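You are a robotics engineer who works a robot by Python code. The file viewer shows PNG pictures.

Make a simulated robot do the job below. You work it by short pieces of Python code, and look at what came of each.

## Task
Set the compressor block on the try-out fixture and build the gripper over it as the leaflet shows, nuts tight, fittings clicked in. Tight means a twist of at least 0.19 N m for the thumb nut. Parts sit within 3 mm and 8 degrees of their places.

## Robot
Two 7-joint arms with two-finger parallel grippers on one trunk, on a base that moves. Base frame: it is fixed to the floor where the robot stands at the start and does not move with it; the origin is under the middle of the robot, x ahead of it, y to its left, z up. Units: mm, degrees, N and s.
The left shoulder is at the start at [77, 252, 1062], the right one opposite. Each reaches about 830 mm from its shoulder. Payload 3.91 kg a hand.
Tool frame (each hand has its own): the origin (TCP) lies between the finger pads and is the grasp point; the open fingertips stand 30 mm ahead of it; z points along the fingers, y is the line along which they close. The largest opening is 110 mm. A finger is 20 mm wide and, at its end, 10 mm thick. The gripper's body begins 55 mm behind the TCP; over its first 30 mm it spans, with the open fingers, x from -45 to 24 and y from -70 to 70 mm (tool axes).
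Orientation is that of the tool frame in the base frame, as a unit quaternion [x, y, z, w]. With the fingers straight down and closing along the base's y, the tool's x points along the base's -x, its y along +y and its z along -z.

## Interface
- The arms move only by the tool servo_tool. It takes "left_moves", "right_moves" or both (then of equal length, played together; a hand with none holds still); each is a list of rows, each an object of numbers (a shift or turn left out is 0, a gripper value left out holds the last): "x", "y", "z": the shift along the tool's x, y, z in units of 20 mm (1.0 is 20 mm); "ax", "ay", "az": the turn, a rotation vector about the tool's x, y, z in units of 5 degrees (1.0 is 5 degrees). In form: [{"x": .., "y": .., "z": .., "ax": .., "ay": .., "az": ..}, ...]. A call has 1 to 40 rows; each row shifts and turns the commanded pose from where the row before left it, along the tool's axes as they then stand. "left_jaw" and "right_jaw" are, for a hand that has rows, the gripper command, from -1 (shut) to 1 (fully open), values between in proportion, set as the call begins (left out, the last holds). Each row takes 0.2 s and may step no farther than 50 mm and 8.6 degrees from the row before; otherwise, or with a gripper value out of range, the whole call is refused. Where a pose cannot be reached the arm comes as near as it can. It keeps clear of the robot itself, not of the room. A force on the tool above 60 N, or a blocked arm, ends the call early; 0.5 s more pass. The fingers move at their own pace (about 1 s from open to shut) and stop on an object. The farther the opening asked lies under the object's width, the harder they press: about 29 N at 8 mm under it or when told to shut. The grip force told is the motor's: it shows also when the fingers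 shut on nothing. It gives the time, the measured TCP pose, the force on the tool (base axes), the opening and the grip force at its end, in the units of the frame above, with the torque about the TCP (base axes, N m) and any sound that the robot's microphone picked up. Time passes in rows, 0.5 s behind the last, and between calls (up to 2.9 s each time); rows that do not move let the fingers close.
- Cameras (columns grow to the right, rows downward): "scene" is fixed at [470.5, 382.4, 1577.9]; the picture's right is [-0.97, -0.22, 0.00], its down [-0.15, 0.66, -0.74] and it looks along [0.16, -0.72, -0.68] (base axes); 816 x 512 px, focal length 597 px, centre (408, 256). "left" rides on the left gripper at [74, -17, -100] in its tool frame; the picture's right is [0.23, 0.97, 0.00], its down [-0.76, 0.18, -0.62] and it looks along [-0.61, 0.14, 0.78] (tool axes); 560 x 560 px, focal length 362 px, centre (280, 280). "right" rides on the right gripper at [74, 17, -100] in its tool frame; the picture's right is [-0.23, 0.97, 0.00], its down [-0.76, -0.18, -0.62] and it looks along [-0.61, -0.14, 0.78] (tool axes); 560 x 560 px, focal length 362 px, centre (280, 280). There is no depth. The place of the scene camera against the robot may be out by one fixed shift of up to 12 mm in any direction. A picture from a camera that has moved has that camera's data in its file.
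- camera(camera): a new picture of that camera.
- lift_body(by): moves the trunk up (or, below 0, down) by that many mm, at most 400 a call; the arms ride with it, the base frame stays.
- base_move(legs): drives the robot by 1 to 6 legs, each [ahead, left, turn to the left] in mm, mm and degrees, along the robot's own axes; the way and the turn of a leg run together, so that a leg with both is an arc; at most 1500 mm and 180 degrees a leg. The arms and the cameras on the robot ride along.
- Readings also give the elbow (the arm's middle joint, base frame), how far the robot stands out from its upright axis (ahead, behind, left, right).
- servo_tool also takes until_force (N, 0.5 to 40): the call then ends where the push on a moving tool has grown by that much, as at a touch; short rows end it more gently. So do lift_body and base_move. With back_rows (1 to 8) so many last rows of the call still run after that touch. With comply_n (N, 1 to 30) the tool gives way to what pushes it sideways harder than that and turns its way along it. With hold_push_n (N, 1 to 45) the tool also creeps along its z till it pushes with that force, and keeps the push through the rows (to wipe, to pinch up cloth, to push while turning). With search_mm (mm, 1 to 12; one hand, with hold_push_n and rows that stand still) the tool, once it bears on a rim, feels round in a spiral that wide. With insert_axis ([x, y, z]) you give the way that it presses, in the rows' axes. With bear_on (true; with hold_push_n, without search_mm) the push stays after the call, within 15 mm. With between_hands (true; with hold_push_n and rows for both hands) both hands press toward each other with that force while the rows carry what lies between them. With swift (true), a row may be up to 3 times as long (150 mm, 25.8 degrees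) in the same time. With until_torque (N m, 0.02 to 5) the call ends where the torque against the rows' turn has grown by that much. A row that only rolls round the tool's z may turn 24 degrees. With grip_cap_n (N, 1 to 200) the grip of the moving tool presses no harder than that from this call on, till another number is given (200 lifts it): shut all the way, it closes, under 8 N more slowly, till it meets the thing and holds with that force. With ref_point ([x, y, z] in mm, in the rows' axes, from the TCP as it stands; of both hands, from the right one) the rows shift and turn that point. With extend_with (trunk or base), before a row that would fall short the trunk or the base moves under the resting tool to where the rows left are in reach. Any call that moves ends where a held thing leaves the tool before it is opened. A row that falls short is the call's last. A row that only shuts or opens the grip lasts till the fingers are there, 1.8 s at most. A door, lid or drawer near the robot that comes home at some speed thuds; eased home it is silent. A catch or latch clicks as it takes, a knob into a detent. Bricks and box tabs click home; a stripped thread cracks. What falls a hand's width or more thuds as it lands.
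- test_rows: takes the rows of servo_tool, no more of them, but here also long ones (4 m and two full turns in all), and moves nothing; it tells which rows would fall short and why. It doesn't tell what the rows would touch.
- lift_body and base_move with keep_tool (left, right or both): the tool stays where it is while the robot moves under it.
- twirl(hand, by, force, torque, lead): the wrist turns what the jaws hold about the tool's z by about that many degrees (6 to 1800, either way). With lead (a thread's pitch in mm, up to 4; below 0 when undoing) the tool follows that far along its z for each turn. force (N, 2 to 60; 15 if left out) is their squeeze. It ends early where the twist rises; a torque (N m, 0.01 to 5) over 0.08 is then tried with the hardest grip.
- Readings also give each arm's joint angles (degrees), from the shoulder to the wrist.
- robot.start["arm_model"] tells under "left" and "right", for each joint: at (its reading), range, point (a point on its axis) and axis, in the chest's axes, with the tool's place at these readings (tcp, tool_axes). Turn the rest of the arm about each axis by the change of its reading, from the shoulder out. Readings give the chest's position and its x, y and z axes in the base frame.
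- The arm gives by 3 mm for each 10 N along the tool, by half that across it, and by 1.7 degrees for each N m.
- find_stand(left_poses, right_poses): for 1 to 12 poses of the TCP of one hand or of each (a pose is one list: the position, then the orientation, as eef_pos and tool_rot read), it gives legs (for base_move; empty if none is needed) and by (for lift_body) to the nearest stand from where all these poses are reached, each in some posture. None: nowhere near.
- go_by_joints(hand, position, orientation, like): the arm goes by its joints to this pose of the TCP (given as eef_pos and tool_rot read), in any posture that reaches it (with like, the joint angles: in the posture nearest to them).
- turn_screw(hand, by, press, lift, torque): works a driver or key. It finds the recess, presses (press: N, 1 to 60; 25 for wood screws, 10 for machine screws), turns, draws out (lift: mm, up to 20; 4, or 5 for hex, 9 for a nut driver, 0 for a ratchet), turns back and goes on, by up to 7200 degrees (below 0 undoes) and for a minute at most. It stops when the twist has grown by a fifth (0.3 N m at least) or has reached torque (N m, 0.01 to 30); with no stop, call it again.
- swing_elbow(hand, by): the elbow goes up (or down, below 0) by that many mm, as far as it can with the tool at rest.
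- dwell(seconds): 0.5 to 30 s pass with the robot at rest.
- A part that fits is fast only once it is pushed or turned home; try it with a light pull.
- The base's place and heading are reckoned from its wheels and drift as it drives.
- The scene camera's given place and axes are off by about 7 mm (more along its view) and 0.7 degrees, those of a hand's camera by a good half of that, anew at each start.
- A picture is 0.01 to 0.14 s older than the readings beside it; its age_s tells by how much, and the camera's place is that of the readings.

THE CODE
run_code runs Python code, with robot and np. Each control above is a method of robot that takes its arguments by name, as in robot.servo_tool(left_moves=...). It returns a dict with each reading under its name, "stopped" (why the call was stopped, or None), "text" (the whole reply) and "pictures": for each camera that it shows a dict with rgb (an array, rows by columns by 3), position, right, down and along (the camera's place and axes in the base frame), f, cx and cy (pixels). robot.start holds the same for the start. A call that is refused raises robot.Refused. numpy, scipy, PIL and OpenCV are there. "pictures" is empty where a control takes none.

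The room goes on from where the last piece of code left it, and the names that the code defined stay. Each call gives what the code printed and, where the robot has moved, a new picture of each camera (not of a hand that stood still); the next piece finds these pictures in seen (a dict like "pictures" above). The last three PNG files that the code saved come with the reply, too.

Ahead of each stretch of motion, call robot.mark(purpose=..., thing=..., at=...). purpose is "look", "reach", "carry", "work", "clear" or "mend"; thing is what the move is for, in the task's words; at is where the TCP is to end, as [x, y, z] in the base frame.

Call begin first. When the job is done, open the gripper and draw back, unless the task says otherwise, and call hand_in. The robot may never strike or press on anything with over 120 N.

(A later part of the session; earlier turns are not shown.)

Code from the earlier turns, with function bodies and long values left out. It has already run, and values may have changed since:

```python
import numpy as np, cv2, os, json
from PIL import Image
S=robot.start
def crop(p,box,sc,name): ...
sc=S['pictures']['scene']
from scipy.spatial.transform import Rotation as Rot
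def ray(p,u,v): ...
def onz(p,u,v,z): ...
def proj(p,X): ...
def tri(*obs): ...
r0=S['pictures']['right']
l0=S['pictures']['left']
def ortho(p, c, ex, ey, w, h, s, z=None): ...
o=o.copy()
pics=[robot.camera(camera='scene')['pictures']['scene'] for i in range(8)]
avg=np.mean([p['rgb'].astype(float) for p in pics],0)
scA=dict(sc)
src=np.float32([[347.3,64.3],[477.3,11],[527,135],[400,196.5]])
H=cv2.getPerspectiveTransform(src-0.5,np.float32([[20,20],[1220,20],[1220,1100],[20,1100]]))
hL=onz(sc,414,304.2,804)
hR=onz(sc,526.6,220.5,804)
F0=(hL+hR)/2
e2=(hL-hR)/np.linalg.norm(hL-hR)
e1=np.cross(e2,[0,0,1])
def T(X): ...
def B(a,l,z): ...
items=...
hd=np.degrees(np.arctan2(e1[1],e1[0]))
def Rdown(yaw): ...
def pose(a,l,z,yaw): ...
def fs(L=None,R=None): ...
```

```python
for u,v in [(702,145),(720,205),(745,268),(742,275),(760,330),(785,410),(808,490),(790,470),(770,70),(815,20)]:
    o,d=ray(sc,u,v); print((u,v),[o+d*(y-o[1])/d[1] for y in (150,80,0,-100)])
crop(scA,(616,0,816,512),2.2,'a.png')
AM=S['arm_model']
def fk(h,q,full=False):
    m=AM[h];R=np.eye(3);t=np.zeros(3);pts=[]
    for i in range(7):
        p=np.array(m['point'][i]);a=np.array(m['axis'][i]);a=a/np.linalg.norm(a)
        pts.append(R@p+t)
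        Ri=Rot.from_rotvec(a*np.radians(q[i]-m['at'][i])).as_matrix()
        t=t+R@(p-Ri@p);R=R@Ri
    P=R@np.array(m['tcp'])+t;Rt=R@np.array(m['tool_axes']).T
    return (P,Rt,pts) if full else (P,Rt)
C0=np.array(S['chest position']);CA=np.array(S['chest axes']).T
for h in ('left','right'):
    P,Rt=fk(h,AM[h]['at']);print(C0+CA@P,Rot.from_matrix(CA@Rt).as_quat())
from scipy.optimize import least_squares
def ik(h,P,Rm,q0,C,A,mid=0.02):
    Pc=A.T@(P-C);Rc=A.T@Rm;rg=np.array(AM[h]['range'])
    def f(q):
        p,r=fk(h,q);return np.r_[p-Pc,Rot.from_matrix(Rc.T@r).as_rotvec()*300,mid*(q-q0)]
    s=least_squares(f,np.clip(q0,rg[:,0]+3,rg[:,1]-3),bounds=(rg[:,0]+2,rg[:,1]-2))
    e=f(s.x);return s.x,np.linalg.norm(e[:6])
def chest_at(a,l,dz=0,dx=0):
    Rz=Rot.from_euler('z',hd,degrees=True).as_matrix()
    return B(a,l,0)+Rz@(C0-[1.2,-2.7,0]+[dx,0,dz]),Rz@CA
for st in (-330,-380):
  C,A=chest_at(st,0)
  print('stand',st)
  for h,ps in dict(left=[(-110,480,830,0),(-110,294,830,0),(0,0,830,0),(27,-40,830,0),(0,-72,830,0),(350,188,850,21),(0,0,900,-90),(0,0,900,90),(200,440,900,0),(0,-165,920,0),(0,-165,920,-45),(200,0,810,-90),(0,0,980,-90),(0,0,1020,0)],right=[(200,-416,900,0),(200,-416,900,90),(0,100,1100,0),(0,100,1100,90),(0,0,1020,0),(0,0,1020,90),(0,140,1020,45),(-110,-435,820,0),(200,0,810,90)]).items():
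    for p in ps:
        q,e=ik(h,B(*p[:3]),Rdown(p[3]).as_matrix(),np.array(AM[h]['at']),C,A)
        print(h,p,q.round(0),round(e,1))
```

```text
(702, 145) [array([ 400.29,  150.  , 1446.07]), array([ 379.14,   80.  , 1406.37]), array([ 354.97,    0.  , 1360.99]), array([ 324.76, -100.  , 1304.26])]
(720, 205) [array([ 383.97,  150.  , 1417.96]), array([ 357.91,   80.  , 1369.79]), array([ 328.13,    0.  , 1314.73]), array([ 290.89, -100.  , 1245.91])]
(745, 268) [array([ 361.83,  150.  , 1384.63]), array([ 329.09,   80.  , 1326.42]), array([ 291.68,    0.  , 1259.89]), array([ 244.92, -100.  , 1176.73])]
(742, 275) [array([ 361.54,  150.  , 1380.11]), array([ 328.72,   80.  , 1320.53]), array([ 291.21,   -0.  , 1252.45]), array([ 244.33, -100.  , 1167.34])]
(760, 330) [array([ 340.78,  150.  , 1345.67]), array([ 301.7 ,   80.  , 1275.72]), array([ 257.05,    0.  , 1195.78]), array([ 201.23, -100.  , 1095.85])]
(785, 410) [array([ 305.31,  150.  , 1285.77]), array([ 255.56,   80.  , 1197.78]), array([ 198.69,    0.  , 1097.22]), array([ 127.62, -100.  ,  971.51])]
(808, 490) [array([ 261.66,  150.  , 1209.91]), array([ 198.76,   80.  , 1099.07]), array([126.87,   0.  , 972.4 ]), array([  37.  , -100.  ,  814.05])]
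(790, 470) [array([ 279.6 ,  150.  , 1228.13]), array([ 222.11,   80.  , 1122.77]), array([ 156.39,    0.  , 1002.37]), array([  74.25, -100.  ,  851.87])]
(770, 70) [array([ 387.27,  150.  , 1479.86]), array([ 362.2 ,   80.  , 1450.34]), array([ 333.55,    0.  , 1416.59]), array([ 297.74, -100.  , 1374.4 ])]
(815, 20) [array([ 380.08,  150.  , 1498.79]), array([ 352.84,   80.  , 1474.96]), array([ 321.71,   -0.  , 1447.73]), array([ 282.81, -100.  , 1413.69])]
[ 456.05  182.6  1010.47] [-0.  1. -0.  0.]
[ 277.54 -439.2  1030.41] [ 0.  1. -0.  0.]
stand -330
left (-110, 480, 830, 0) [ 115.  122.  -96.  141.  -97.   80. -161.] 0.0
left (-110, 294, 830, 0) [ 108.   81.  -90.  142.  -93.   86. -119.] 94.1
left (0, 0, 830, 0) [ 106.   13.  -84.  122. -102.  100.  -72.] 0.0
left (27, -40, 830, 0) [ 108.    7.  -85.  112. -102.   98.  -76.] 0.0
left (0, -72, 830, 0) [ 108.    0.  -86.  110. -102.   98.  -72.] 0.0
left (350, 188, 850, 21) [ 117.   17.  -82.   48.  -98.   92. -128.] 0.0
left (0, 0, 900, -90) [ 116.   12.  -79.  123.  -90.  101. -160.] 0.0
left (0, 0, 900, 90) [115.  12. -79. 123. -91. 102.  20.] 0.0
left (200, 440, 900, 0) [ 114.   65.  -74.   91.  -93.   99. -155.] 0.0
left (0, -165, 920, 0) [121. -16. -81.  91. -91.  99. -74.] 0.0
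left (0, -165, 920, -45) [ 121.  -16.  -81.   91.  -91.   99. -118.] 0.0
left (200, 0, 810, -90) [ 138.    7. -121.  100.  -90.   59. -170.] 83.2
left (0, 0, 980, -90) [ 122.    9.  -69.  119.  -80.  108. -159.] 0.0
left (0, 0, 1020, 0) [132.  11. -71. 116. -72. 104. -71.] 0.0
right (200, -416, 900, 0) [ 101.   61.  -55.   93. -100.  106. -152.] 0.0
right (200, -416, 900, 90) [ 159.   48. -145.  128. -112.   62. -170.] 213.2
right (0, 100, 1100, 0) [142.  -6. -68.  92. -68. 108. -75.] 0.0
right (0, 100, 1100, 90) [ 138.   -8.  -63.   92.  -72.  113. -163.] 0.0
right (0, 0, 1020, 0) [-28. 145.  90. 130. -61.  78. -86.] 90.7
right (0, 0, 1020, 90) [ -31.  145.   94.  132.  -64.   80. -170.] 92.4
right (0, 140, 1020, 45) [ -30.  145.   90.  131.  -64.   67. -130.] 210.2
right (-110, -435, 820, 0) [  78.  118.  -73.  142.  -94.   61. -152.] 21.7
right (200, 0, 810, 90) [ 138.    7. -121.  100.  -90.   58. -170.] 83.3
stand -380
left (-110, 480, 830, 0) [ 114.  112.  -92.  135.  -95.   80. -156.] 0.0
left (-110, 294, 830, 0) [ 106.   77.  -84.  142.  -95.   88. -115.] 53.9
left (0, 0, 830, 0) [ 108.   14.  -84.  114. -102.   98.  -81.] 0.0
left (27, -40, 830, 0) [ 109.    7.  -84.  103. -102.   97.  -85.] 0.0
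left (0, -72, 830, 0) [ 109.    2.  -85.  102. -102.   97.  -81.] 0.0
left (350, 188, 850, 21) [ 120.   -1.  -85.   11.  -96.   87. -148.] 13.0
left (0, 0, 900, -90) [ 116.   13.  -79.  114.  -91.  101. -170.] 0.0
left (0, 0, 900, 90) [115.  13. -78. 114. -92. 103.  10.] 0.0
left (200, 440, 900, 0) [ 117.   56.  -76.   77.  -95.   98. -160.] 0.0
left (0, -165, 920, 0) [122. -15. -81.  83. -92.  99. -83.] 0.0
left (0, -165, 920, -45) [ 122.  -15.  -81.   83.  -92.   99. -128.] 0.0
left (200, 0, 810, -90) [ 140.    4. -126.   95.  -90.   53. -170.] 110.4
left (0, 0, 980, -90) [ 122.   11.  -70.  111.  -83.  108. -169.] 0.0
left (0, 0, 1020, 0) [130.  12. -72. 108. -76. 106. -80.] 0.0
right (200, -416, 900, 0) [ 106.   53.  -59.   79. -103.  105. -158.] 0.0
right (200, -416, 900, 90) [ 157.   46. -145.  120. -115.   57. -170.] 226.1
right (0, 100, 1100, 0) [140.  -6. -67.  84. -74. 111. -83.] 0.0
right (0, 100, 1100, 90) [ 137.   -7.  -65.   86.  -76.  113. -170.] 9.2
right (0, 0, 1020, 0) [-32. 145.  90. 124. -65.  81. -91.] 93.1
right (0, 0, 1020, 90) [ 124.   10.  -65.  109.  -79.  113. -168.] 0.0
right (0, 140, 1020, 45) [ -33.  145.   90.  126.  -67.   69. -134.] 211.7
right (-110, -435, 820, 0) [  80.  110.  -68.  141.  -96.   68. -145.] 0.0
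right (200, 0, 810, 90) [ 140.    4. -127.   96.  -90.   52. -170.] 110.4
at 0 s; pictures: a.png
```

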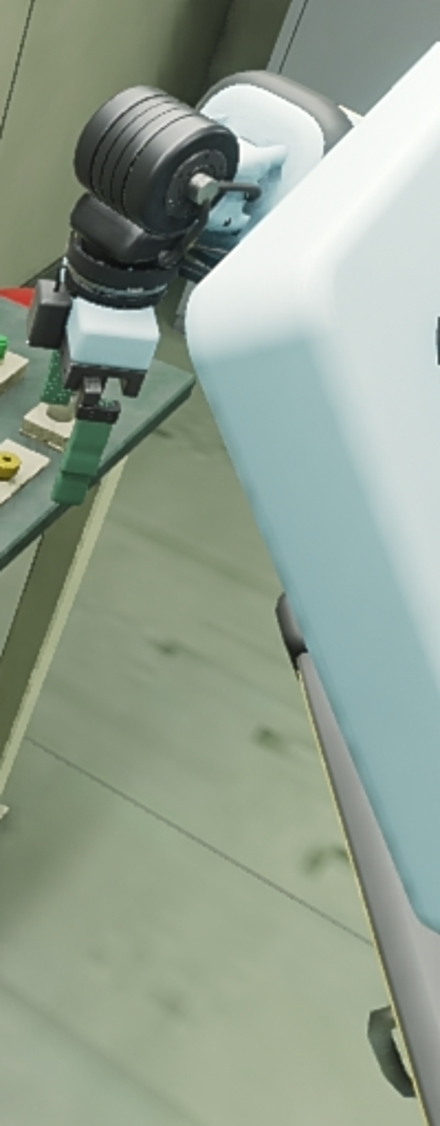

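```python
def rows_between(P0,R0,P1,R1,step=40,ang=8):
    d=np.linalg.norm(P1-P0);rv=(R0.inv()*R1).as_rotvec();a=np.degrees(np.linalg.norm(rv))
    n=int(max(1,np.ceil(d/step),np.ceil(a/ang)))
    return [(P0+(P1-P0)*(i+1)/n,R0*Rot.from_rotvec(rv*(i+1)/n)) for i in range(n)]
def to_rows(P0,R0,poses):
    rows=[];P,R=np.array(P0,float),R0
    for P1,R1 in poses:
        s=R.inv().apply(P1-P)/20;rv=np.degrees((R.inv()*R1).as_rotvec())/5
        rows.append(dict(x=float(s[0]),y=float(s[1]),z=float(s[2]),ax=float(rv[0]),ay=float(rv[1]),az=float(rv[2])));P,R=P1,R1
    return rows
def virt(h,st,ps):
    P=np.array(S[h+'_eef_pos']);R=Rot.from_quat(S[h+'_tool_rot']);poses=[]
    for a,l,z,yaw in ps:
        poses.append((np.array([a-st+1.2,l-2.7,z]),Rot.from_euler('z',yaw,degrees=True)*Rot.from_quat([0,1,0,0])))
    r=robot.test_rows(**{h+'_moves':to_rows(P,R,poses)})
    print(h,st,ps,'\n   ',r['text'].replace('\n',' | ')[:600])
for st in (-370,-430):
    virt('left',st,[(-110,294,900,0),(-110,294,830,0),(0,0,880,0),(0,-72,830,0)])
    virt('left',st,[(200,350,900,0),(200,350,990,0),(0,165,990,0),(0,-165,990,0),(0,-165,900,0)])
    virt('left',st,[(350,188,850,21)])
    virt('right',st,[(100,-300,1050,0),(0,0,1050,0),(0,130,1050,0),(0,130,1000,0)])
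    virt('right',st,[(200,-416,900,0),(200,-416,1050,0),(0,-100,1120,0),(0,100,1120,0)])
```

```text
left -370 [(-110, 294, 900, 0), (-110, 294, 830, 0), (0, 0, 880, 0), (0, -72, 830, 0)] 
    left hand would fall short: row 1, 2, 3 (row 1: joint 4 at its end (1 is at the shoulder); short by 81.0 mm and 0.0 degrees; another posture of the arm reaches the last pose; with extend_with the robot looks for a place from which the rows are in reach)
left -370 [(200, 350, 900, 0), (200, 350, 990, 0), (0, 165, 990, 0), (0, -165, 990, 0), (0, -165, 900, 0)] 
    left hand would fall short: row 4, 5 (row 4: the arm would meet the robot's body; short by 24.0 mm and 0.0 degrees; another posture of the arm reaches the last pose; with extend_with the robot looks for a place from which the rows are in reach)
left -370 [(350, 188, 850, 21)] 
    left hand would fall short: row 1 (row 1: the arm is stretched; short by 5.0 mm and 0.0 degrees; the last pose is in reach with the trunk moved by -50.0 mm; with extend_with the robot looks for a place from which the rows are in reach)
right -370 [(100, -300, 1050, 0), (0, 0, 1050, 0), (0, 130, 1050, 0), (0, 130, 1000, 0)] 
    right hand would fall short: row 2, 3, 4 (row 2: joint 2 at its end (1 is at the shoulder); short by 113.0 mm and 0.0 degrees; the last pose is in reach with the trunk moved by -50.0 mm; with extend_with the robot looks for a place from which the rows are in reach)
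right -370 [(200, -416, 900, 0), (200, -416, 1050, 0), (0, -100, 1120, 0), (0, 100, 1120, 0)] 
    right hand would fall short: row 4 (row 4: the arm would meet the robot's body; short by 61.0 mm and 0.0 degrees; another posture of the arm reaches the last pose; with extend_with the robot looks for a place from which the rows are in reach)
left -430 [(-110, 294, 900, 0), (-110, 294, 830, 0), (0, 0, 880, 0), (0, -72, 830, 0)] 
    left hand would fall short: row 1, 2 (row 1: joint 4 at its end (1 is at the shoulder); short by 12.0 mm and 0.0 degrees; another posture of the arm reaches the last pose; with extend_with the robot looks for a place from which the rows are in reach)
left -430 [(200, 350, 900, 0), (200, 350, 990, 0), (0, 165, 990, 0), (0, -165, 990, 0), (0, -165, 900, 0)] 
    left hand would fall short: row 4, 5 (row 4: the arm would meet the robot's body; short by 24.0 mm and 0.0 degrees; another posture of the arm reaches the last pose; with extend_with the robot looks for a place from which the rows are in reach)
left -430 [(350, 188, 850, 21)] 
    left hand would fall short: row 1 (row 1: the arm is stretched; short by 71.0 mm and 4.0 degrees; no clear posture reaches the last pose from here; it does with the base 100.0 mm ahead and 0.0 to the left and the trunk moved by -150.0; with extend_with the robot looks for a place from which the rows are in reach)
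right -430 [(100, -300, 1050, 0), (0, 0, 1050, 0), (0, 130, 1050, 0), (0, 130, 1000, 0)] 
    right hand would fall short: row 2, 3, 4 (row 2: joint 2 at its end (1 is at the shoulder); short by 137.0 mm and 0.0 degrees; the last pose is in reach with the trunk moved by 150.0 mm; with extend_with the robot looks for a place from which the rows are in reach)
right -430 [(200, -416, 900, 0), (200, -416, 1050, 0), (0, -100, 1120, 0), (0, 100, 1120, 0)] 
    right hand would fall short: row 4 (row 4: the arm would meet the other arm; short by 24.0 mm and 0.0 degrees; no clear posture reaches the last pose from here; it does with the base 0.0 mm ahead and 100.0 to the left; with extend_with the robot looks for a place from which the rows are in reach)
at 0 s; pictures: scene
```

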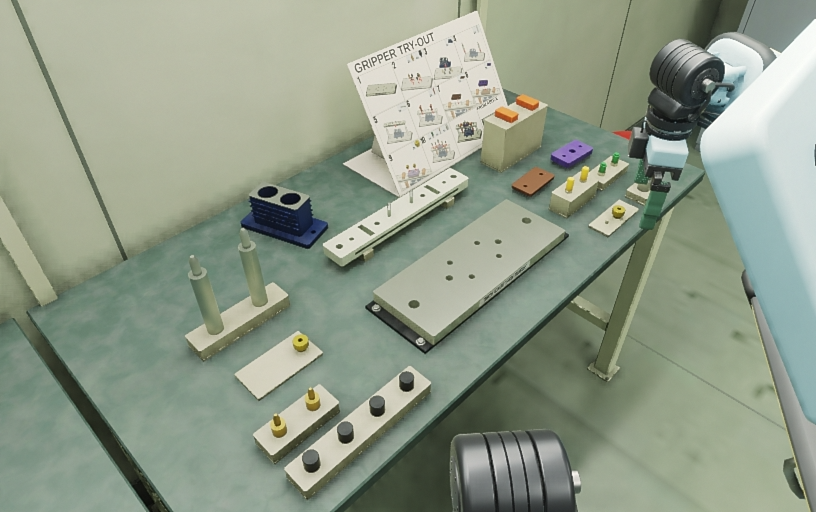

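```python
robot.mark(purpose="reach",thing="try-out fixture",at=[456,183,1140])
r=robot.lift_body(by=130)
print(r['text']); last=r
```

```text
t: 2.2
left_eef_pos: [455.4, 184.8, 1139.3]
left_tool_rot: [0.0, 1.0, -0.001, -0.001]
left_contact_force: [0.5, 1.1, -0.4]
left_ft_torque: [0.01, 0.01, -0.04]
left_width: 110.0
left_grip_force: 0.0
left_joint angles: [106.9, 36.8, -62.6, 105.1, -85.5, 115.3, -111.4]
left_elbow: [330.0, 429.2, 1199.2]
right_eef_pos: [279.2, -438.6, 1159.2]
right_tool_rot: [0.0, 1.0, -0.001, -0.001]
right_contact_force: [-0.3, 0.3, 0.2]
right_ft_torque: [-0.03, -0.04, 0.03]
right_width: 110.1
right_grip_force: 0.1
right_joint angles: [71.3, 100.9, -24.5, 128.0, -67.0, 106.7, -145.4]
right_elbow: [23.7, -582.9, 1252.5]
trunk travel left (down, up): [-455.0, 59.0]
robot x, y, heading: [1.2, -2.7, -0.0]
stands out: [505.0, 280.0, 506.0, 654.0]
chest position: [27.0, -0.3, 1204.1]
chest axes: [[0.9398, 0.0, -0.3418], [0.0, 1.0, 0.0], [0.3418, 0.0, 0.9398]]
at 2 s; pictures: scene, right, left
```

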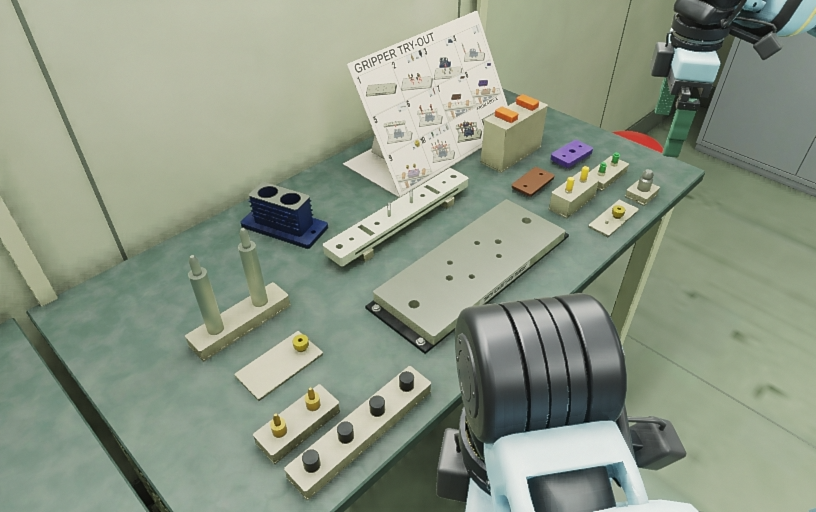

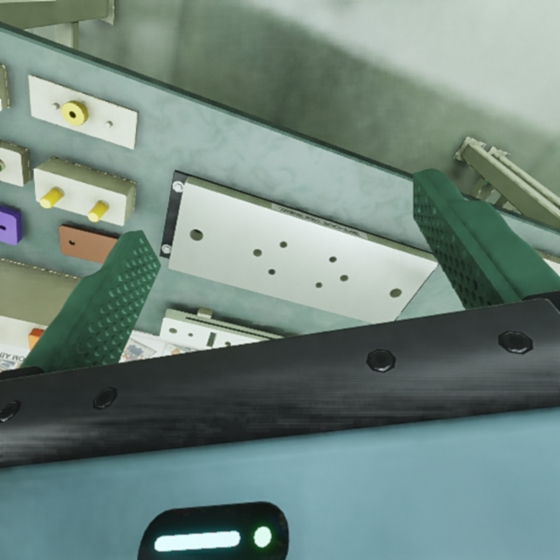

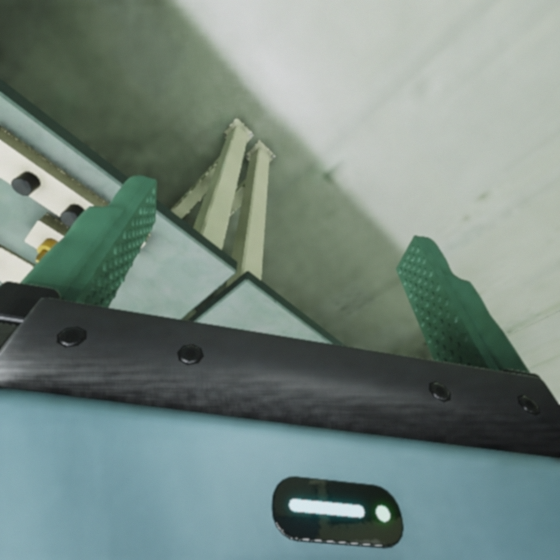

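```python
LOG=[]  # (tag, cam, picture, tcp, quat)
def logpics(tag,r,pics=None):
    for k,p in (pics or r['pictures']).items():
        p=dict(p)
        if k!='scene': p['tcp']=np.array(r[k+'_eef_pos']);p['quat']=np.array(r[k+'_tool_rot'])
        p['cam']=k;p['base']=r['robot x, y, heading'];PIC[tag+'_'+k[0]]=p
PIC={}
logpics('s0',S); logpics('s1',last,seen)
print(list(PIC))
def virt(h,st,ps,lat=0):
    P=np.array(last[h+'_eef_pos']);R=Rot.from_quat(last[h+'_tool_rot']);poses=[]
    for a,l,z,yaw in ps:
        poses.append((np.array([a-st+1.2,l-lat-2.7,z]),Rot.from_euler('z',yaw,degrees=True)*Rot.from_quat([0,1,0,0])))
    r=robot.test_rows(**{h+'_moves':to_rows(P,R,poses)})
    print(h,st,lat,ps,'\n   ',r['text'].replace('\n',' | ')[:260])
for st,lat in ((-400,0),(-400,60),(-350,0)):
    virt('left',st,[(-110,294,900,0),(-110,294,830,0),(0,0,880,0),(0,-72,830,0)],lat)
    virt('left',st,[(200,440,900,0),(200,350,990,0),(0,165,990,0),(0,-165,990,0),(0,-165,900,0)],lat)
    virt('left',st,[(350,188,850,21)],lat)
    virt('right',st,[(100,-300,1050,0),(0,0,1050,0),(0,130,1050,0),(0,130,1000,0)],lat)
    virt('right',st,[(200,-416,900,0),(200,-416,1050,0),(0,-100,1120,0),(0,100,1120,0)],lat)
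crop(PIC['s1_r'],(0,40,280,380),4,'a.png')
crop(PIC['s1_s'],(560,140,680,250),8,'b.png')
```

```text
['s0_s', 's0_r', 's0_l', 's1_s', 's1_r', 's1_l']
left -400 0 [(-110, 294, 900, 0), (-110, 294, 830, 0), (0, 0, 880, 0), (0, -72, 830, 0)] 
    every row is in reach
left -400 0 [(200, 440, 900, 0), (200, 350, 990, 0), (0, 165, 990, 0), (0, -165, 990, 0), (0, -165, 900, 0)] 
    every row is in reach
left -400 0 [(350, 188, 850, 21)] 
    left hand would fall short: row 1 (row 1: the arm is stretched; short by 101.0 mm and 5.0 degrees; no clear posture reaches the last pose from here; it does with the base 100.0 mm ahead and 0.0 to the left and the trunk moved by -150.0; with extend_with the ro
right -400 0 [(100, -300, 1050, 0), (0, 0, 1050, 0), (0, 130, 1050, 0), (0, 130, 1000, 0)] 
    right hand would fall short: row 3, 4 (row 3: the arm would meet the other arm; short by 27.0 mm and 0.0 degrees; the last pose is in reach with the trunk moved by 50.0 mm; with extend_with the robot looks for a place from which the rows are in reach)
right -400 0 [(200, -416, 900, 0), (200, -416, 1050, 0), (0, -100, 1120, 0), (0, 100, 1120, 0)] 
    every row is in reach
left -400 60 [(-110, 294, 900, 0), (-110, 294, 830, 0), (0, 0, 880, 0), (0, -72, 830, 0)] 
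    every row is in reach
left -400 60 [(200, 440, 900, 0), (200, 350, 990, 0), (0, 165, 990, 0), (0, -165, 990, 0), (0, -165, 900, 0)] 
    left hand would fall short: row 4, 5 (row 4: the arm would meet the robot's body; short by 50.0 mm and 0.0 degrees; no clear posture reaches the last pose from here; it does with the base 0.0 mm ahead and -100.0 to the left; it does with the tool turned by [-1
left -400 60 [(350, 188, 850, 21)] 
    left hand would fall short: row 1 (row 1: the arm is stretched; short by 111.0 mm and 6.0 degrees; no clear posture reaches the last pose from here; it does with the base 100.0 mm ahead and 0.0 to the left and the trunk moved by -150.0; with extend_with the ro
right -400 60 [(100, -300, 1050, 0), (0, 0, 1050, 0), (0, 130, 1050, 0), (0, 130, 1000, 0)] 
    every row is in reach
right -400 60 [(200, -416, 900, 0), (200, -416, 1050, 0), (0, -100, 1120, 0), (0, 100, 1120, 0)] 
    right hand would fall short: row 1, 2 (row 1: joint 7 at its end (1 is at the shoulder); short by 21.0 mm and 0.0 degrees; another posture of the arm reaches the last pose; with extend_with the robot looks for a place from which the rows are in reach)
left -350 0 [(-110, 294, 900, 0), (-110, 294, 830, 0), (0, 0, 880, 0), (0, -72, 830, 0)] 
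    left hand would fall short: row 1, 2 (row 1: joint 4 at its end (1 is at the shoulder); short by 85.0 mm and 0.0 degrees; another posture of the arm reaches the last pose; with extend_with the robot looks for a place from which the rows are in reach)
left -350 0 [(200, 440, 900, 0), (200, 350, 990, 0), (0, 165, 990, 0), (0, -165, 990, 0), (0, -165, 900, 0)] 
    every row is in reach
left -350 0 [(350, 188, 850, 21)] 
    left hand would fall short: row 1 (row 1: the arm is stretched; short by 45.0 mm and 2.0 degrees; the last pose is in reach with the trunk moved by -100.0 mm; with extend_with the robot looks for a place from which the rows are in reach)
right -350 0 [(100, -300, 1050, 0), (0, 0, 1050, 0), (0, 130, 1050, 0), (0, 130, 1000, 0)] 
    right hand would fall short: row 3 (row 3: the arm would meet the other arm; short by 18.0 mm and 0.0 degrees; another posture of the arm reaches the last pose; with extend_with the robot looks for a place from which the rows are in reach)
right -350 0 [(200, -416, 900, 0), (200, -416, 1050, 0), (0, -100, 1120, 0), (0, 100, 1120, 0)] 
    every row is in reach
at 2 s; pictures: scene, a.png, b.png
```

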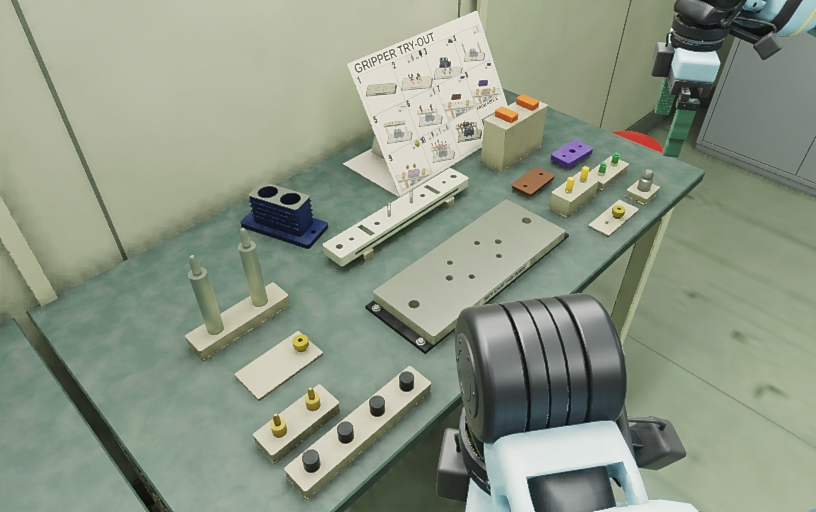

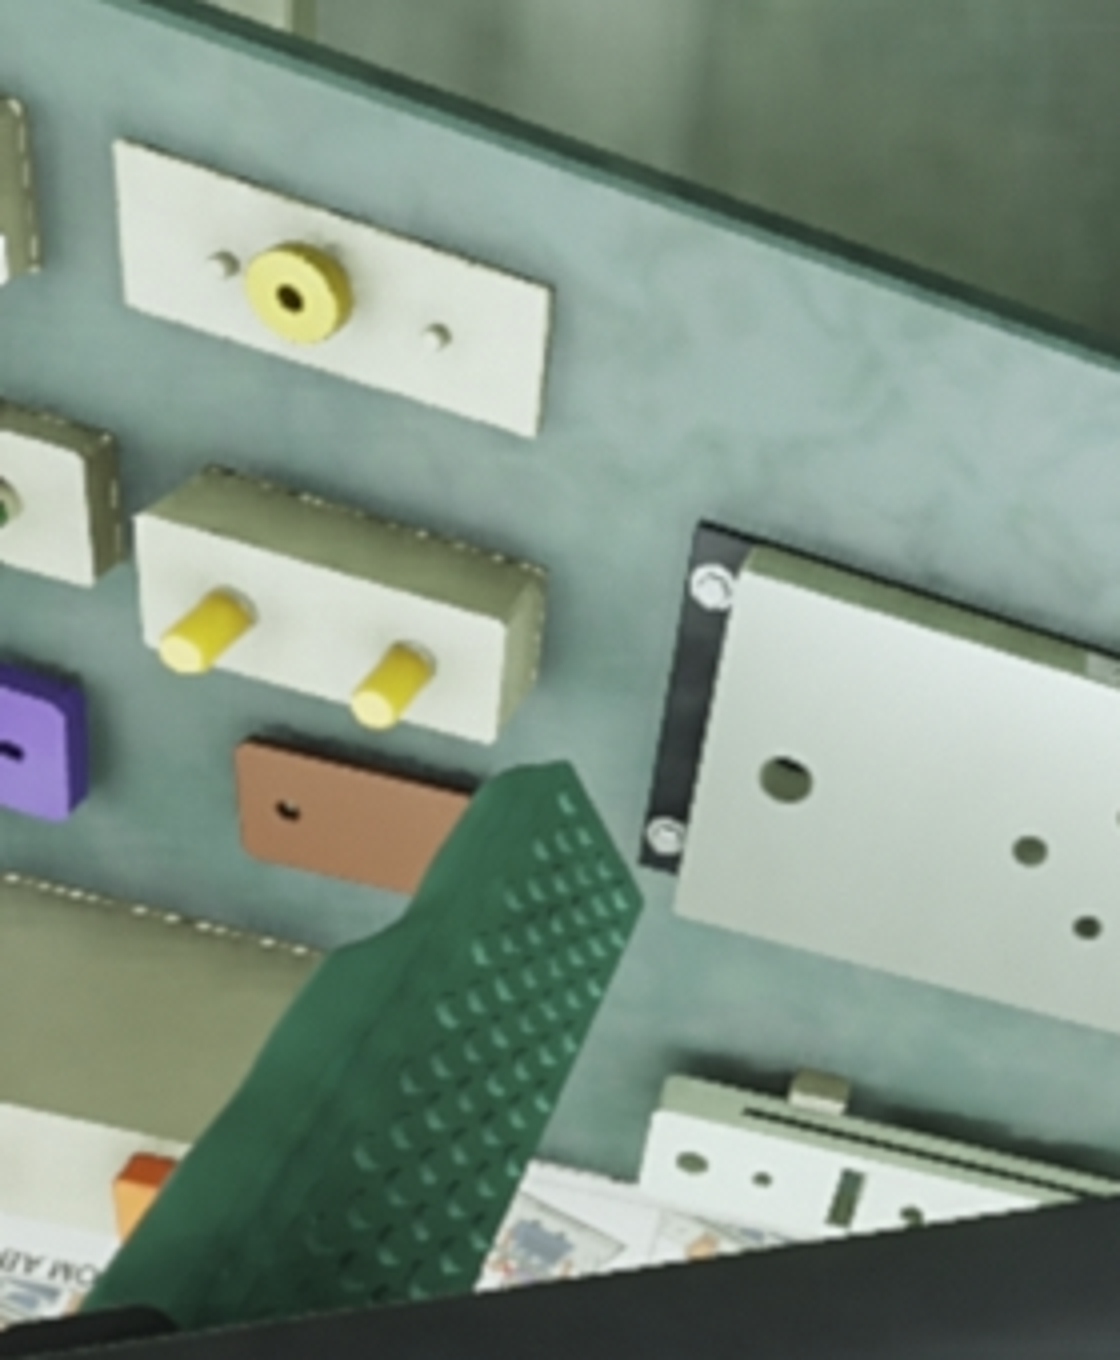

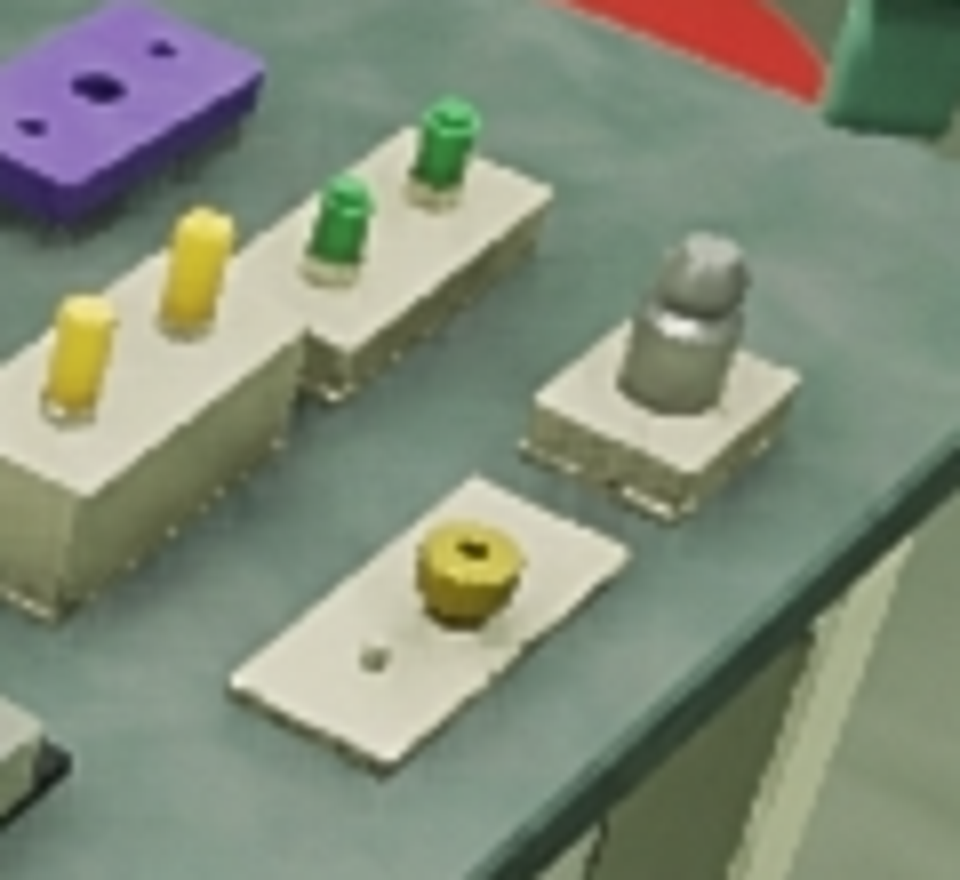

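```python
cur=T([1.2,-2.7,0]);print(cur)
robot.mark(purpose="reach",thing="try-out fixture",at=list(B(55,185,1139)))
r=robot.base_move(legs=[[0,0,float(hd)],[float(-400-cur[0]),float(0-cur[1]),0]])
print(r['text']); last=r
print(T(list(r['robot x, y, heading'][:2])+[0]))
```

```text
[-693.05  104.89    0.  ]
t: 6.3
left_eef_pos: [669.1, -339.3, 1141.5]
left_tool_rot: [0.285, 0.958, 0.001, 0.001]
left_contact_force: [-0.3, 0.3, 0.4]
left_ft_torque: [-0.02, 0.03, 0.0]
left_width: 110.0
left_grip_force: 0.1
left_joint angles: [107.1, 36.7, -62.5, 105.0, -85.3, 115.5, -111.2]
left_elbow: [695.2, -64.8, 1197.6]
right_eef_pos: [180.1, -764.1, 1159.6]
right_tool_rot: [0.284, 0.959, 0.0, 0.0]
right_contact_force: [-0.2, -0.4, 0.2]
right_ft_torque: [0.01, 0.0, -0.02]
right_width: 110.1
right_grip_force: 0.1
right_joint angles: [71.3, 100.8, -24.1, 127.9, -66.9, 107.0, -145.4]
right_elbow: [-111.0, -745.7, 1247.1]
trunk travel left (down, up): [-454.0, 60.0]
robot x, y, heading: [185.5, -242.2, -33.1]
stands out: [504.0, 280.0, 505.0, 655.0]
chest position: [209.0, -260.1, 1204.5]
chest axes: [[0.7879, -0.5125, -0.3414], [0.5453, 0.8382, 0.0002], [0.2861, -0.1863, 0.9399]]
[-409.84   -0.55    0.  ]
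at 6 s; pictures: scene, right, left
```

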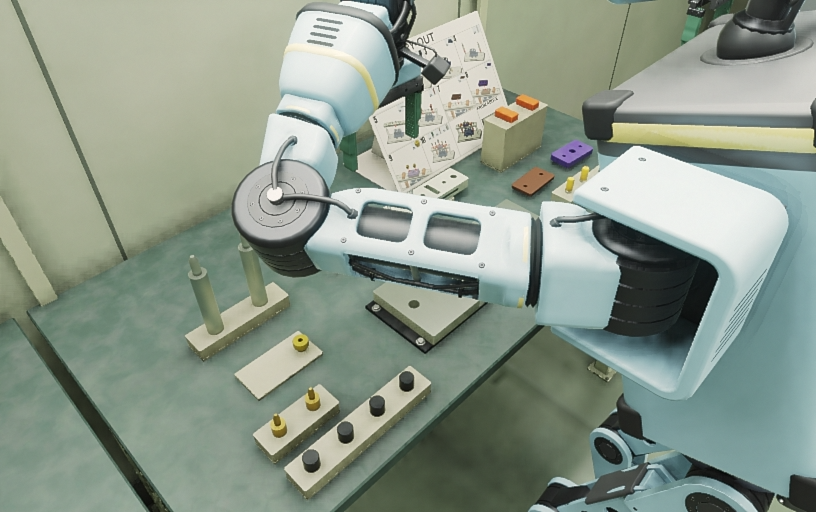

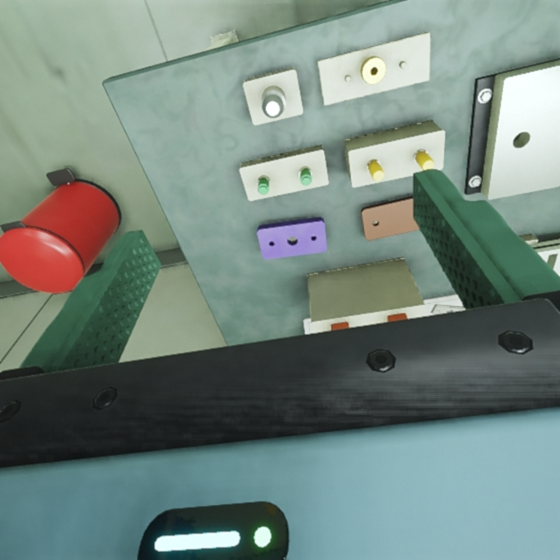

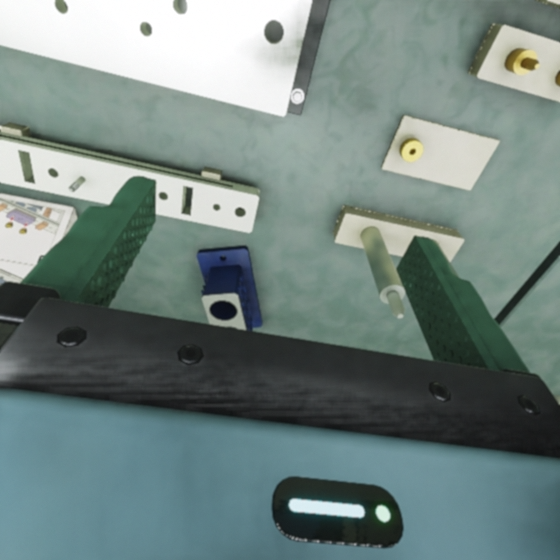

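```python
logpics('s2',last,seen)
def onplane(p,u,v,P,n):
    o,d=ray(p,u,v);return o+d*((P-o)@n)/(d@n)
TL=onplane(sc,347.3,64.3,B(265,-61,780),e2);print(T(TL))
BL=B(265,-61,780);up=(TL-BL)/np.linalg.norm(TL-BL);nl=np.cross(-e2,up)
TR=onplane(sc,477.3,11,BL,nl);print(T(TR),np.linalg.norm(TL-BL),nl)
BR=TR-(TL-BL)
# camera in tool frame (as given)
CAMT={}
for h,k in (('left','l'),('right','r')):
    L=[]
    for t in ('s0','s1','s2'):
        p=PIC[t+'_'+k];R=Rot.from_quat(p['quat'])
        L.append(np.r_[R.inv().apply(p['position']-p['tcp']),R.inv().apply(p['right']),R.inv().apply(p['down']),R.inv().apply(p['along'])])
    with np.printoptions(precision=4): print(np.array(L))
    CAMT[h]=np.mean(L,0)
def vcam(h,P,R):
    c=CAMT[h];return dict(position=P+R.apply(c[:3]),right=R.apply(c[3:6]),down=R.apply(c[6:9]),along=R.apply(c[9:12]),f=361.7,cx=280,cy=280)
def Rt(yaw,pitch=0,roll=0): return Rdown(yaw)*Rot.from_euler('yx',[-pitch,roll],degrees=True)
for P,R in [(B(90,-260,1090),Rt(8,35)),(B(110,-270,1070),Rt(10,40)),(B(130,-280,1060),Rt(10,35)),(B(130,-290,1060),Rt(10,45))]:
    c=vcam('right',P,R);print(T(c['position']),R.apply([0,0,1])@e1,proj(c,np.array([BL,BR,TR,TL])).round(0).tolist(), (c['position']-BL)@nl)
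```

```text
[ 416.29  -61.   1038.04]
[ 416.28 -475.19 1038.01] 299.1184461684956 [-0.73  0.46  0.51]
[[  73.1026  -17.2026 -101.2198    0.2292    0.9734    0.0004   -0.7598    0.1792   -0.6251   -0.6086    0.1429    0.7806]
 [  71.1968  -18.2968  -98.3214    0.2258    0.9742   -0.0029   -0.7614    0.1746   -0.6244   -0.6079    0.1432    0.7811]
 [  72.3287  -18.6302 -100.3442    0.2283    0.9736    0.0024   -0.7619    0.1802   -0.6221   -0.606     0.1402    0.783 ]]
[[  73.7019   17.1981 -100.8874   -0.2266    0.974    -0.0019   -0.7603   -0.1781   -0.6248   -0.6088   -0.1401    0.7809]
 [  74.9991   17.0009  -99.4844   -0.2273    0.9738   -0.0037   -0.7605   -0.1798   -0.6241   -0.6084   -0.1391    0.7814]
 [  73.2207   16.3688 -101.4      -0.2305    0.9731   -0.0014   -0.7606   -0.1811   -0.6236   -0.6071   -0.1426    0.7818]]
[ -29.49 -259.77 1129.97] 0.5679944299010227 [[436.0, 20.0], [49.0, 77.0], [118.0, 337.0], [445.0, 290.0]] 431.0529977598756
[ -12.41 -274.47 1099.51] 0.633022221559489 [[453.0, -16.0], [12.0, 38.0], [104.0, 331.0], [447.0, 280.0]] 400.913554178364
[  10.58 -283.94 1099.97] 0.5648625214636236 [[472.0, 7.0], [31.0, 58.0], [107.0, 357.0], [472.0, 307.0]] 381.31709671813485
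[   5.51 -294.83 1078.82] 0.696364240320019 [[495.0, -77.0], [-8.0, -10.0], [112.0, 316.0], [469.0, 258.0]] 374.98993770946146
at 6 s; pictures: none, as the robot has not moved
```

```python
for P,R in [(B(233,-270,1080),Rt(10,19)),(B(220,-290,1070),Rt(8,22)),(B(215,-290,1060),Rt(5,22,-5)),(B(215,-290,1060),Rt(5,22,5))]:
    c=vcam('right',P,R);print(T(c['position']),proj(c,np.array([BL,BR,TR-up*40,TL-up*40])).round(0).tolist(), (c['position']-BL)@nl)
def meas(h,r=None):
    r=r or last;return np.array(r[h+'_eef_pos'],float),Rot.from_quat(r[h+'_tool_rot'])
from scipy.interpolate import PchipInterpolator
from scipy.spatial.transform import Slerp
def path(P0,R0,wps,step=38,ang=7.0,rad=30,nmin=2,ease=True):
    # wps: list of (P,R); corners rounded with radius rad; eased ends
    Ps=[np.array(P0,float)]+[np.array(w[0],float) for w in wps];Rs=[R0]+[w[1] for w in wps]
    seg=[max(np.linalg.norm(Ps[i+1]-Ps[i]),np.degrees((Rs[i].inv()*Rs[i+1]).magnitude())*step/ang,1e-3) for i in range(len(wps))]
    s=np.r_[0,np.cumsum(seg)];sl=Slerp(s,Rot.concatenate(Rs));Ps=np.array(Ps)
    lin=lambda t:np.array([np.interp(t,s,Ps[:,k]) for k in range(3)])
    def at(t):
        for i in range(1,len(s)-1):
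            r=min(rad,seg[i-1]/2,seg[i]/2)
            if abs(t-s[i])<r:
                u=(t-s[i]+r)/(2*r);return (1-u)**2*lin(s[i]-r)+2*u*(1-u)*Ps[i]+u*u*lin(s[i]+r)
        return lin(t)
    n=nmin
    while True:
        w=np.ones(n)
        if ease and n>=4: w[0]=w[-1]=0.45
        if ease and n>=8: w[0]=w[-1]=0.35;w[1]=w[-2]=0.75
        if s[-1]/w.sum()<=step: break
        n+=1
    ts=np.minimum(np.cumsum(w)/w.sum()*s[-1],s[-1])
    return [(at(t),sl(t)) for t in ts]
CMD={}
def brief(r,h):
    P,R=meas(h,r);e=(Rdown(0).inv()*R).as_rotvec(degrees=True)
    snd=[l for l in r['text'].split('\n') if not l.startswith(('t:','left_','right_','trunk tr','robot x','stands','chest'))]
    print(h,'t',r['t'],'T',T(P),'rot',e,'F',r[h+'_contact_force'],'M',r[h+'_ft_torque'],'w',r[h+'_width'],'g',r[h+'_grip_force'],'q',np.round(r[h+'_joint angles']).astype(int).tolist(),'stop:',r['stopped'],snd)
def jaw(w): return float(np.clip(w/55-1,-1,1))
def go(h,wps,w=None,tag=None,test=True,hold=0,step=38,ang=7.0,rad=30,nmin=2,ease=True,frm=None,**kw):
    global last
    P0,R0=frm or meas(h)
    poses=path(P0,R0,wps,step,ang,rad,nmin,ease);rows=to_rows(P0,R0,poses)+[dict(x=0)]*hold
    if test:
        t=robot.test_rows(**{h+'_moves':rows[:40]})['text']
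        if 'every row is in reach' not in t: raise RuntimeError(t)
    a={h+'_moves':rows}
    if w is not None:a[h+'_jaw']=jaw(w)
    r=robot.servo_tool(**a,**kw);last=r;CMD[h]=poses[-1]
    brief(r,h);P,R=meas(h);print('   rows',len(rows),'err',R.inv().apply(P-poses[-1][0]),(poses[-1][1].inv()*R).as_rotvec(degrees=True))
    if tag: snap(tag,h)
    return r
def snap(tag,h):
    r=robot.camera(camera=h);p=dict(r['pictures'][h]);p['tcp']=np.array(last[h+'_eef_pos']);p['quat']=np.array(last[h+'_tool_rot']);p['cam']=h;p['base']=last['robot x, y, heading'];p['w']=last[h+'_width']
    if h in CMD:p['cmd']=CMD[h]
    PIC[tag+'_'+h[0]]=p;return p
print(robot.camera(camera='right')['text'])
```

```text
[ 128.94 -271.23 1151.03] [[494.0, -13.0], [20.0, 27.0], [38.0, 326.0], [528.0, 282.0]] 305.03585722329973
[ 112.42 -288.1  1135.55] [[524.0, -26.0], [42.0, 36.0], [77.0, 333.0], [556.0, 280.0]] 311.4624530839774
[ 108.17 -288.23 1126.77] [[495.0, -32.0], [24.0, 78.0], [87.0, 369.0], [561.0, 267.0]] 310.68720383330356
[ 107.17 -276.84 1123.84] [[581.0, -29.0], [82.0, 42.0], [104.0, 329.0], [596.0, 305.0]] 310.0602223858101
taken
at 6 s; pictures: none, as the robot has not moved
```

```python
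P=B(228,-285,1080)
robot.mark(purpose="look",thing="leaflet",at=list(P))
go('right',[(P,Rt(8,17))],tag='lf')
p=PIC['lf_r']
o=ortho(p,(BL+TR)/2,-e2,-up,460,340,3.2);Image.fromarray(o).save('a.png')
```

```text
right t 9.6 T [ 226.26 -286.51 1080.3 ] rot [ -1.   -16.84  -7.78] F [-0.2, 0.0, -0.1] M [-0.01, 0.0, 0.0] w 110.1 g 0.1 q [103, 36, -67, 74, -108, 92, -155] stop: None ["right joints allow a turn about the tool's z of: [340.0, -10.0]"]
   rows 13 err [ 1.76 -1.26 -0.84] [0.2  0.14 0.13]
at 10 s; pictures: scene, right, a.png
```

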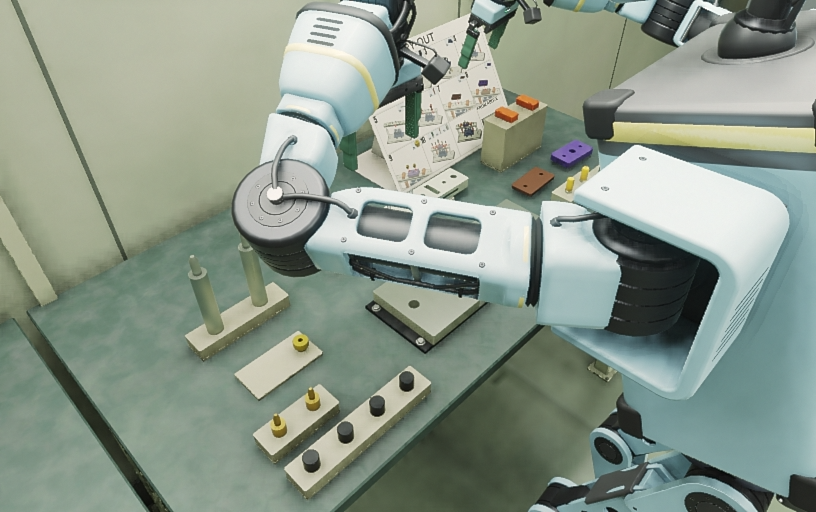

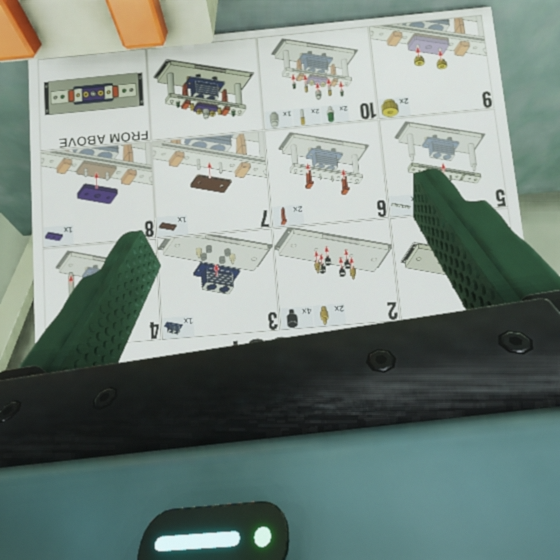

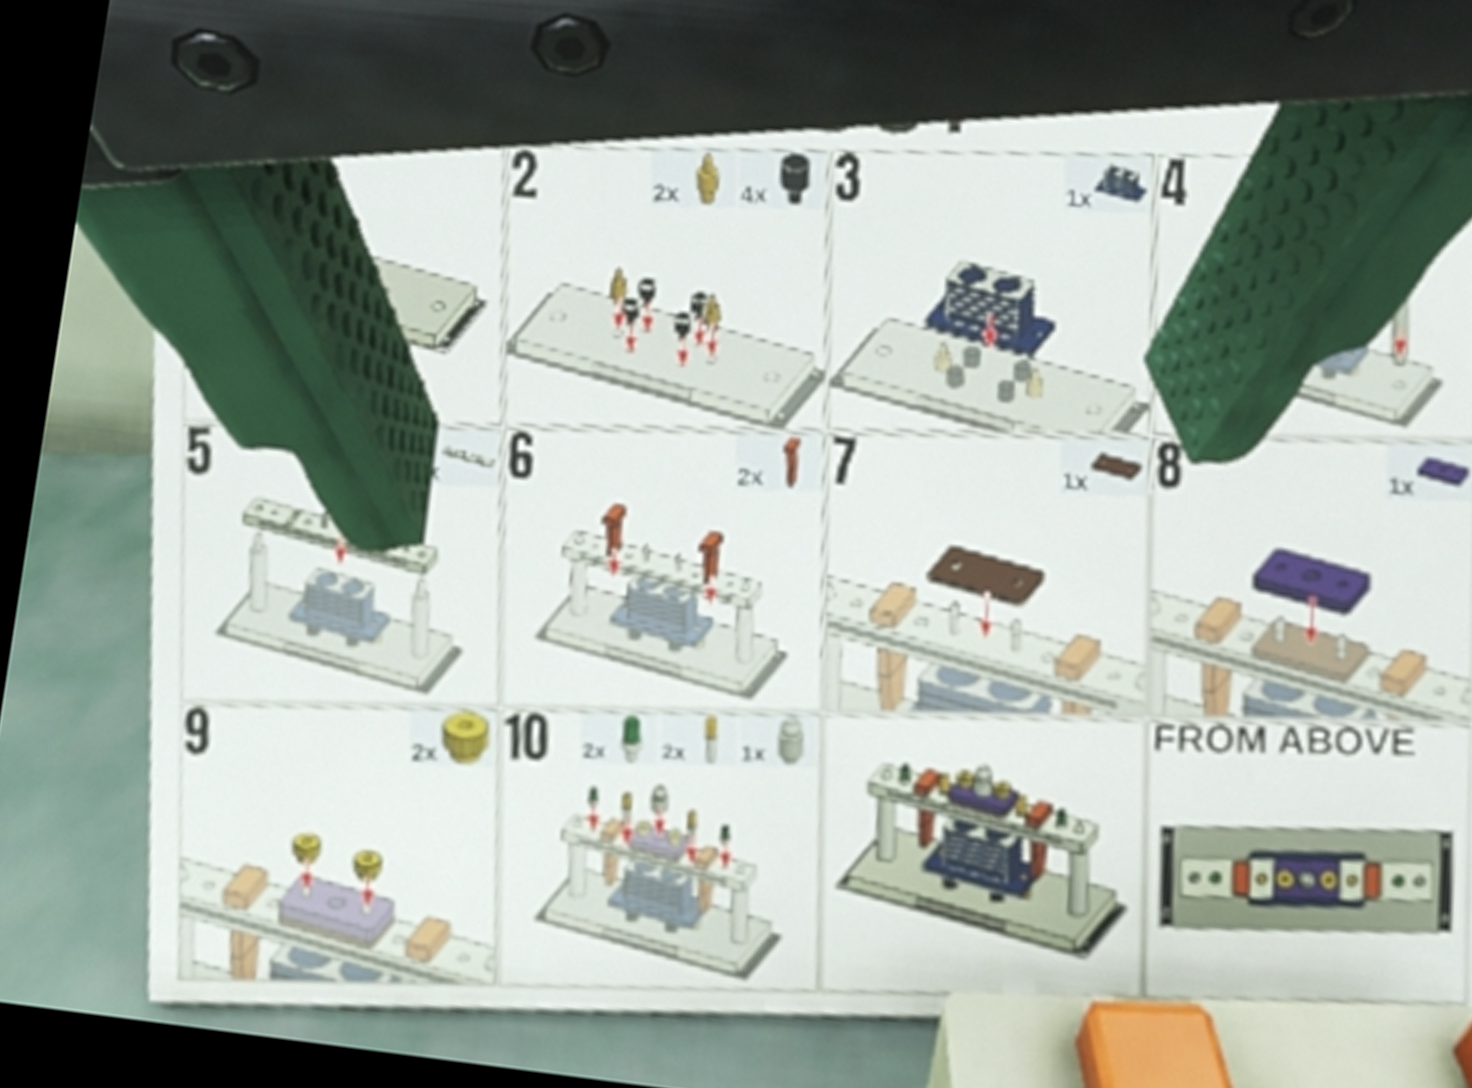

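```python
ps=[robot.camera(camera='right')['pictures']['right']['rgb'].astype(float) for i in range(6)]
p=dict(PIC['lf_r']);p['rgb']=np.mean(ps,0).round().astype(np.uint8)
c0=(BL+TR)/2
def panel(u,v,w,h,s,name):
    c=c0+(-e2)*(u-736)/3.2+(-up)*(v-544)/3.2
    o=ortho(p,c,-e2,-up,w,h,s).astype(float);o=np.clip(o+0.8*(o-cv2.GaussianBlur(o,(0,0),s*0.8)),0,255).astype(np.uint8);Image.fromarray(o).save(name)
panel(830,290,210,90,7,'a.png');panel(820,570,210,90,7,'b.png');panel(990,850,310,90,6,'c.png')
```

```text
at 10 s; pictures: a.png, b.png, c.png
```

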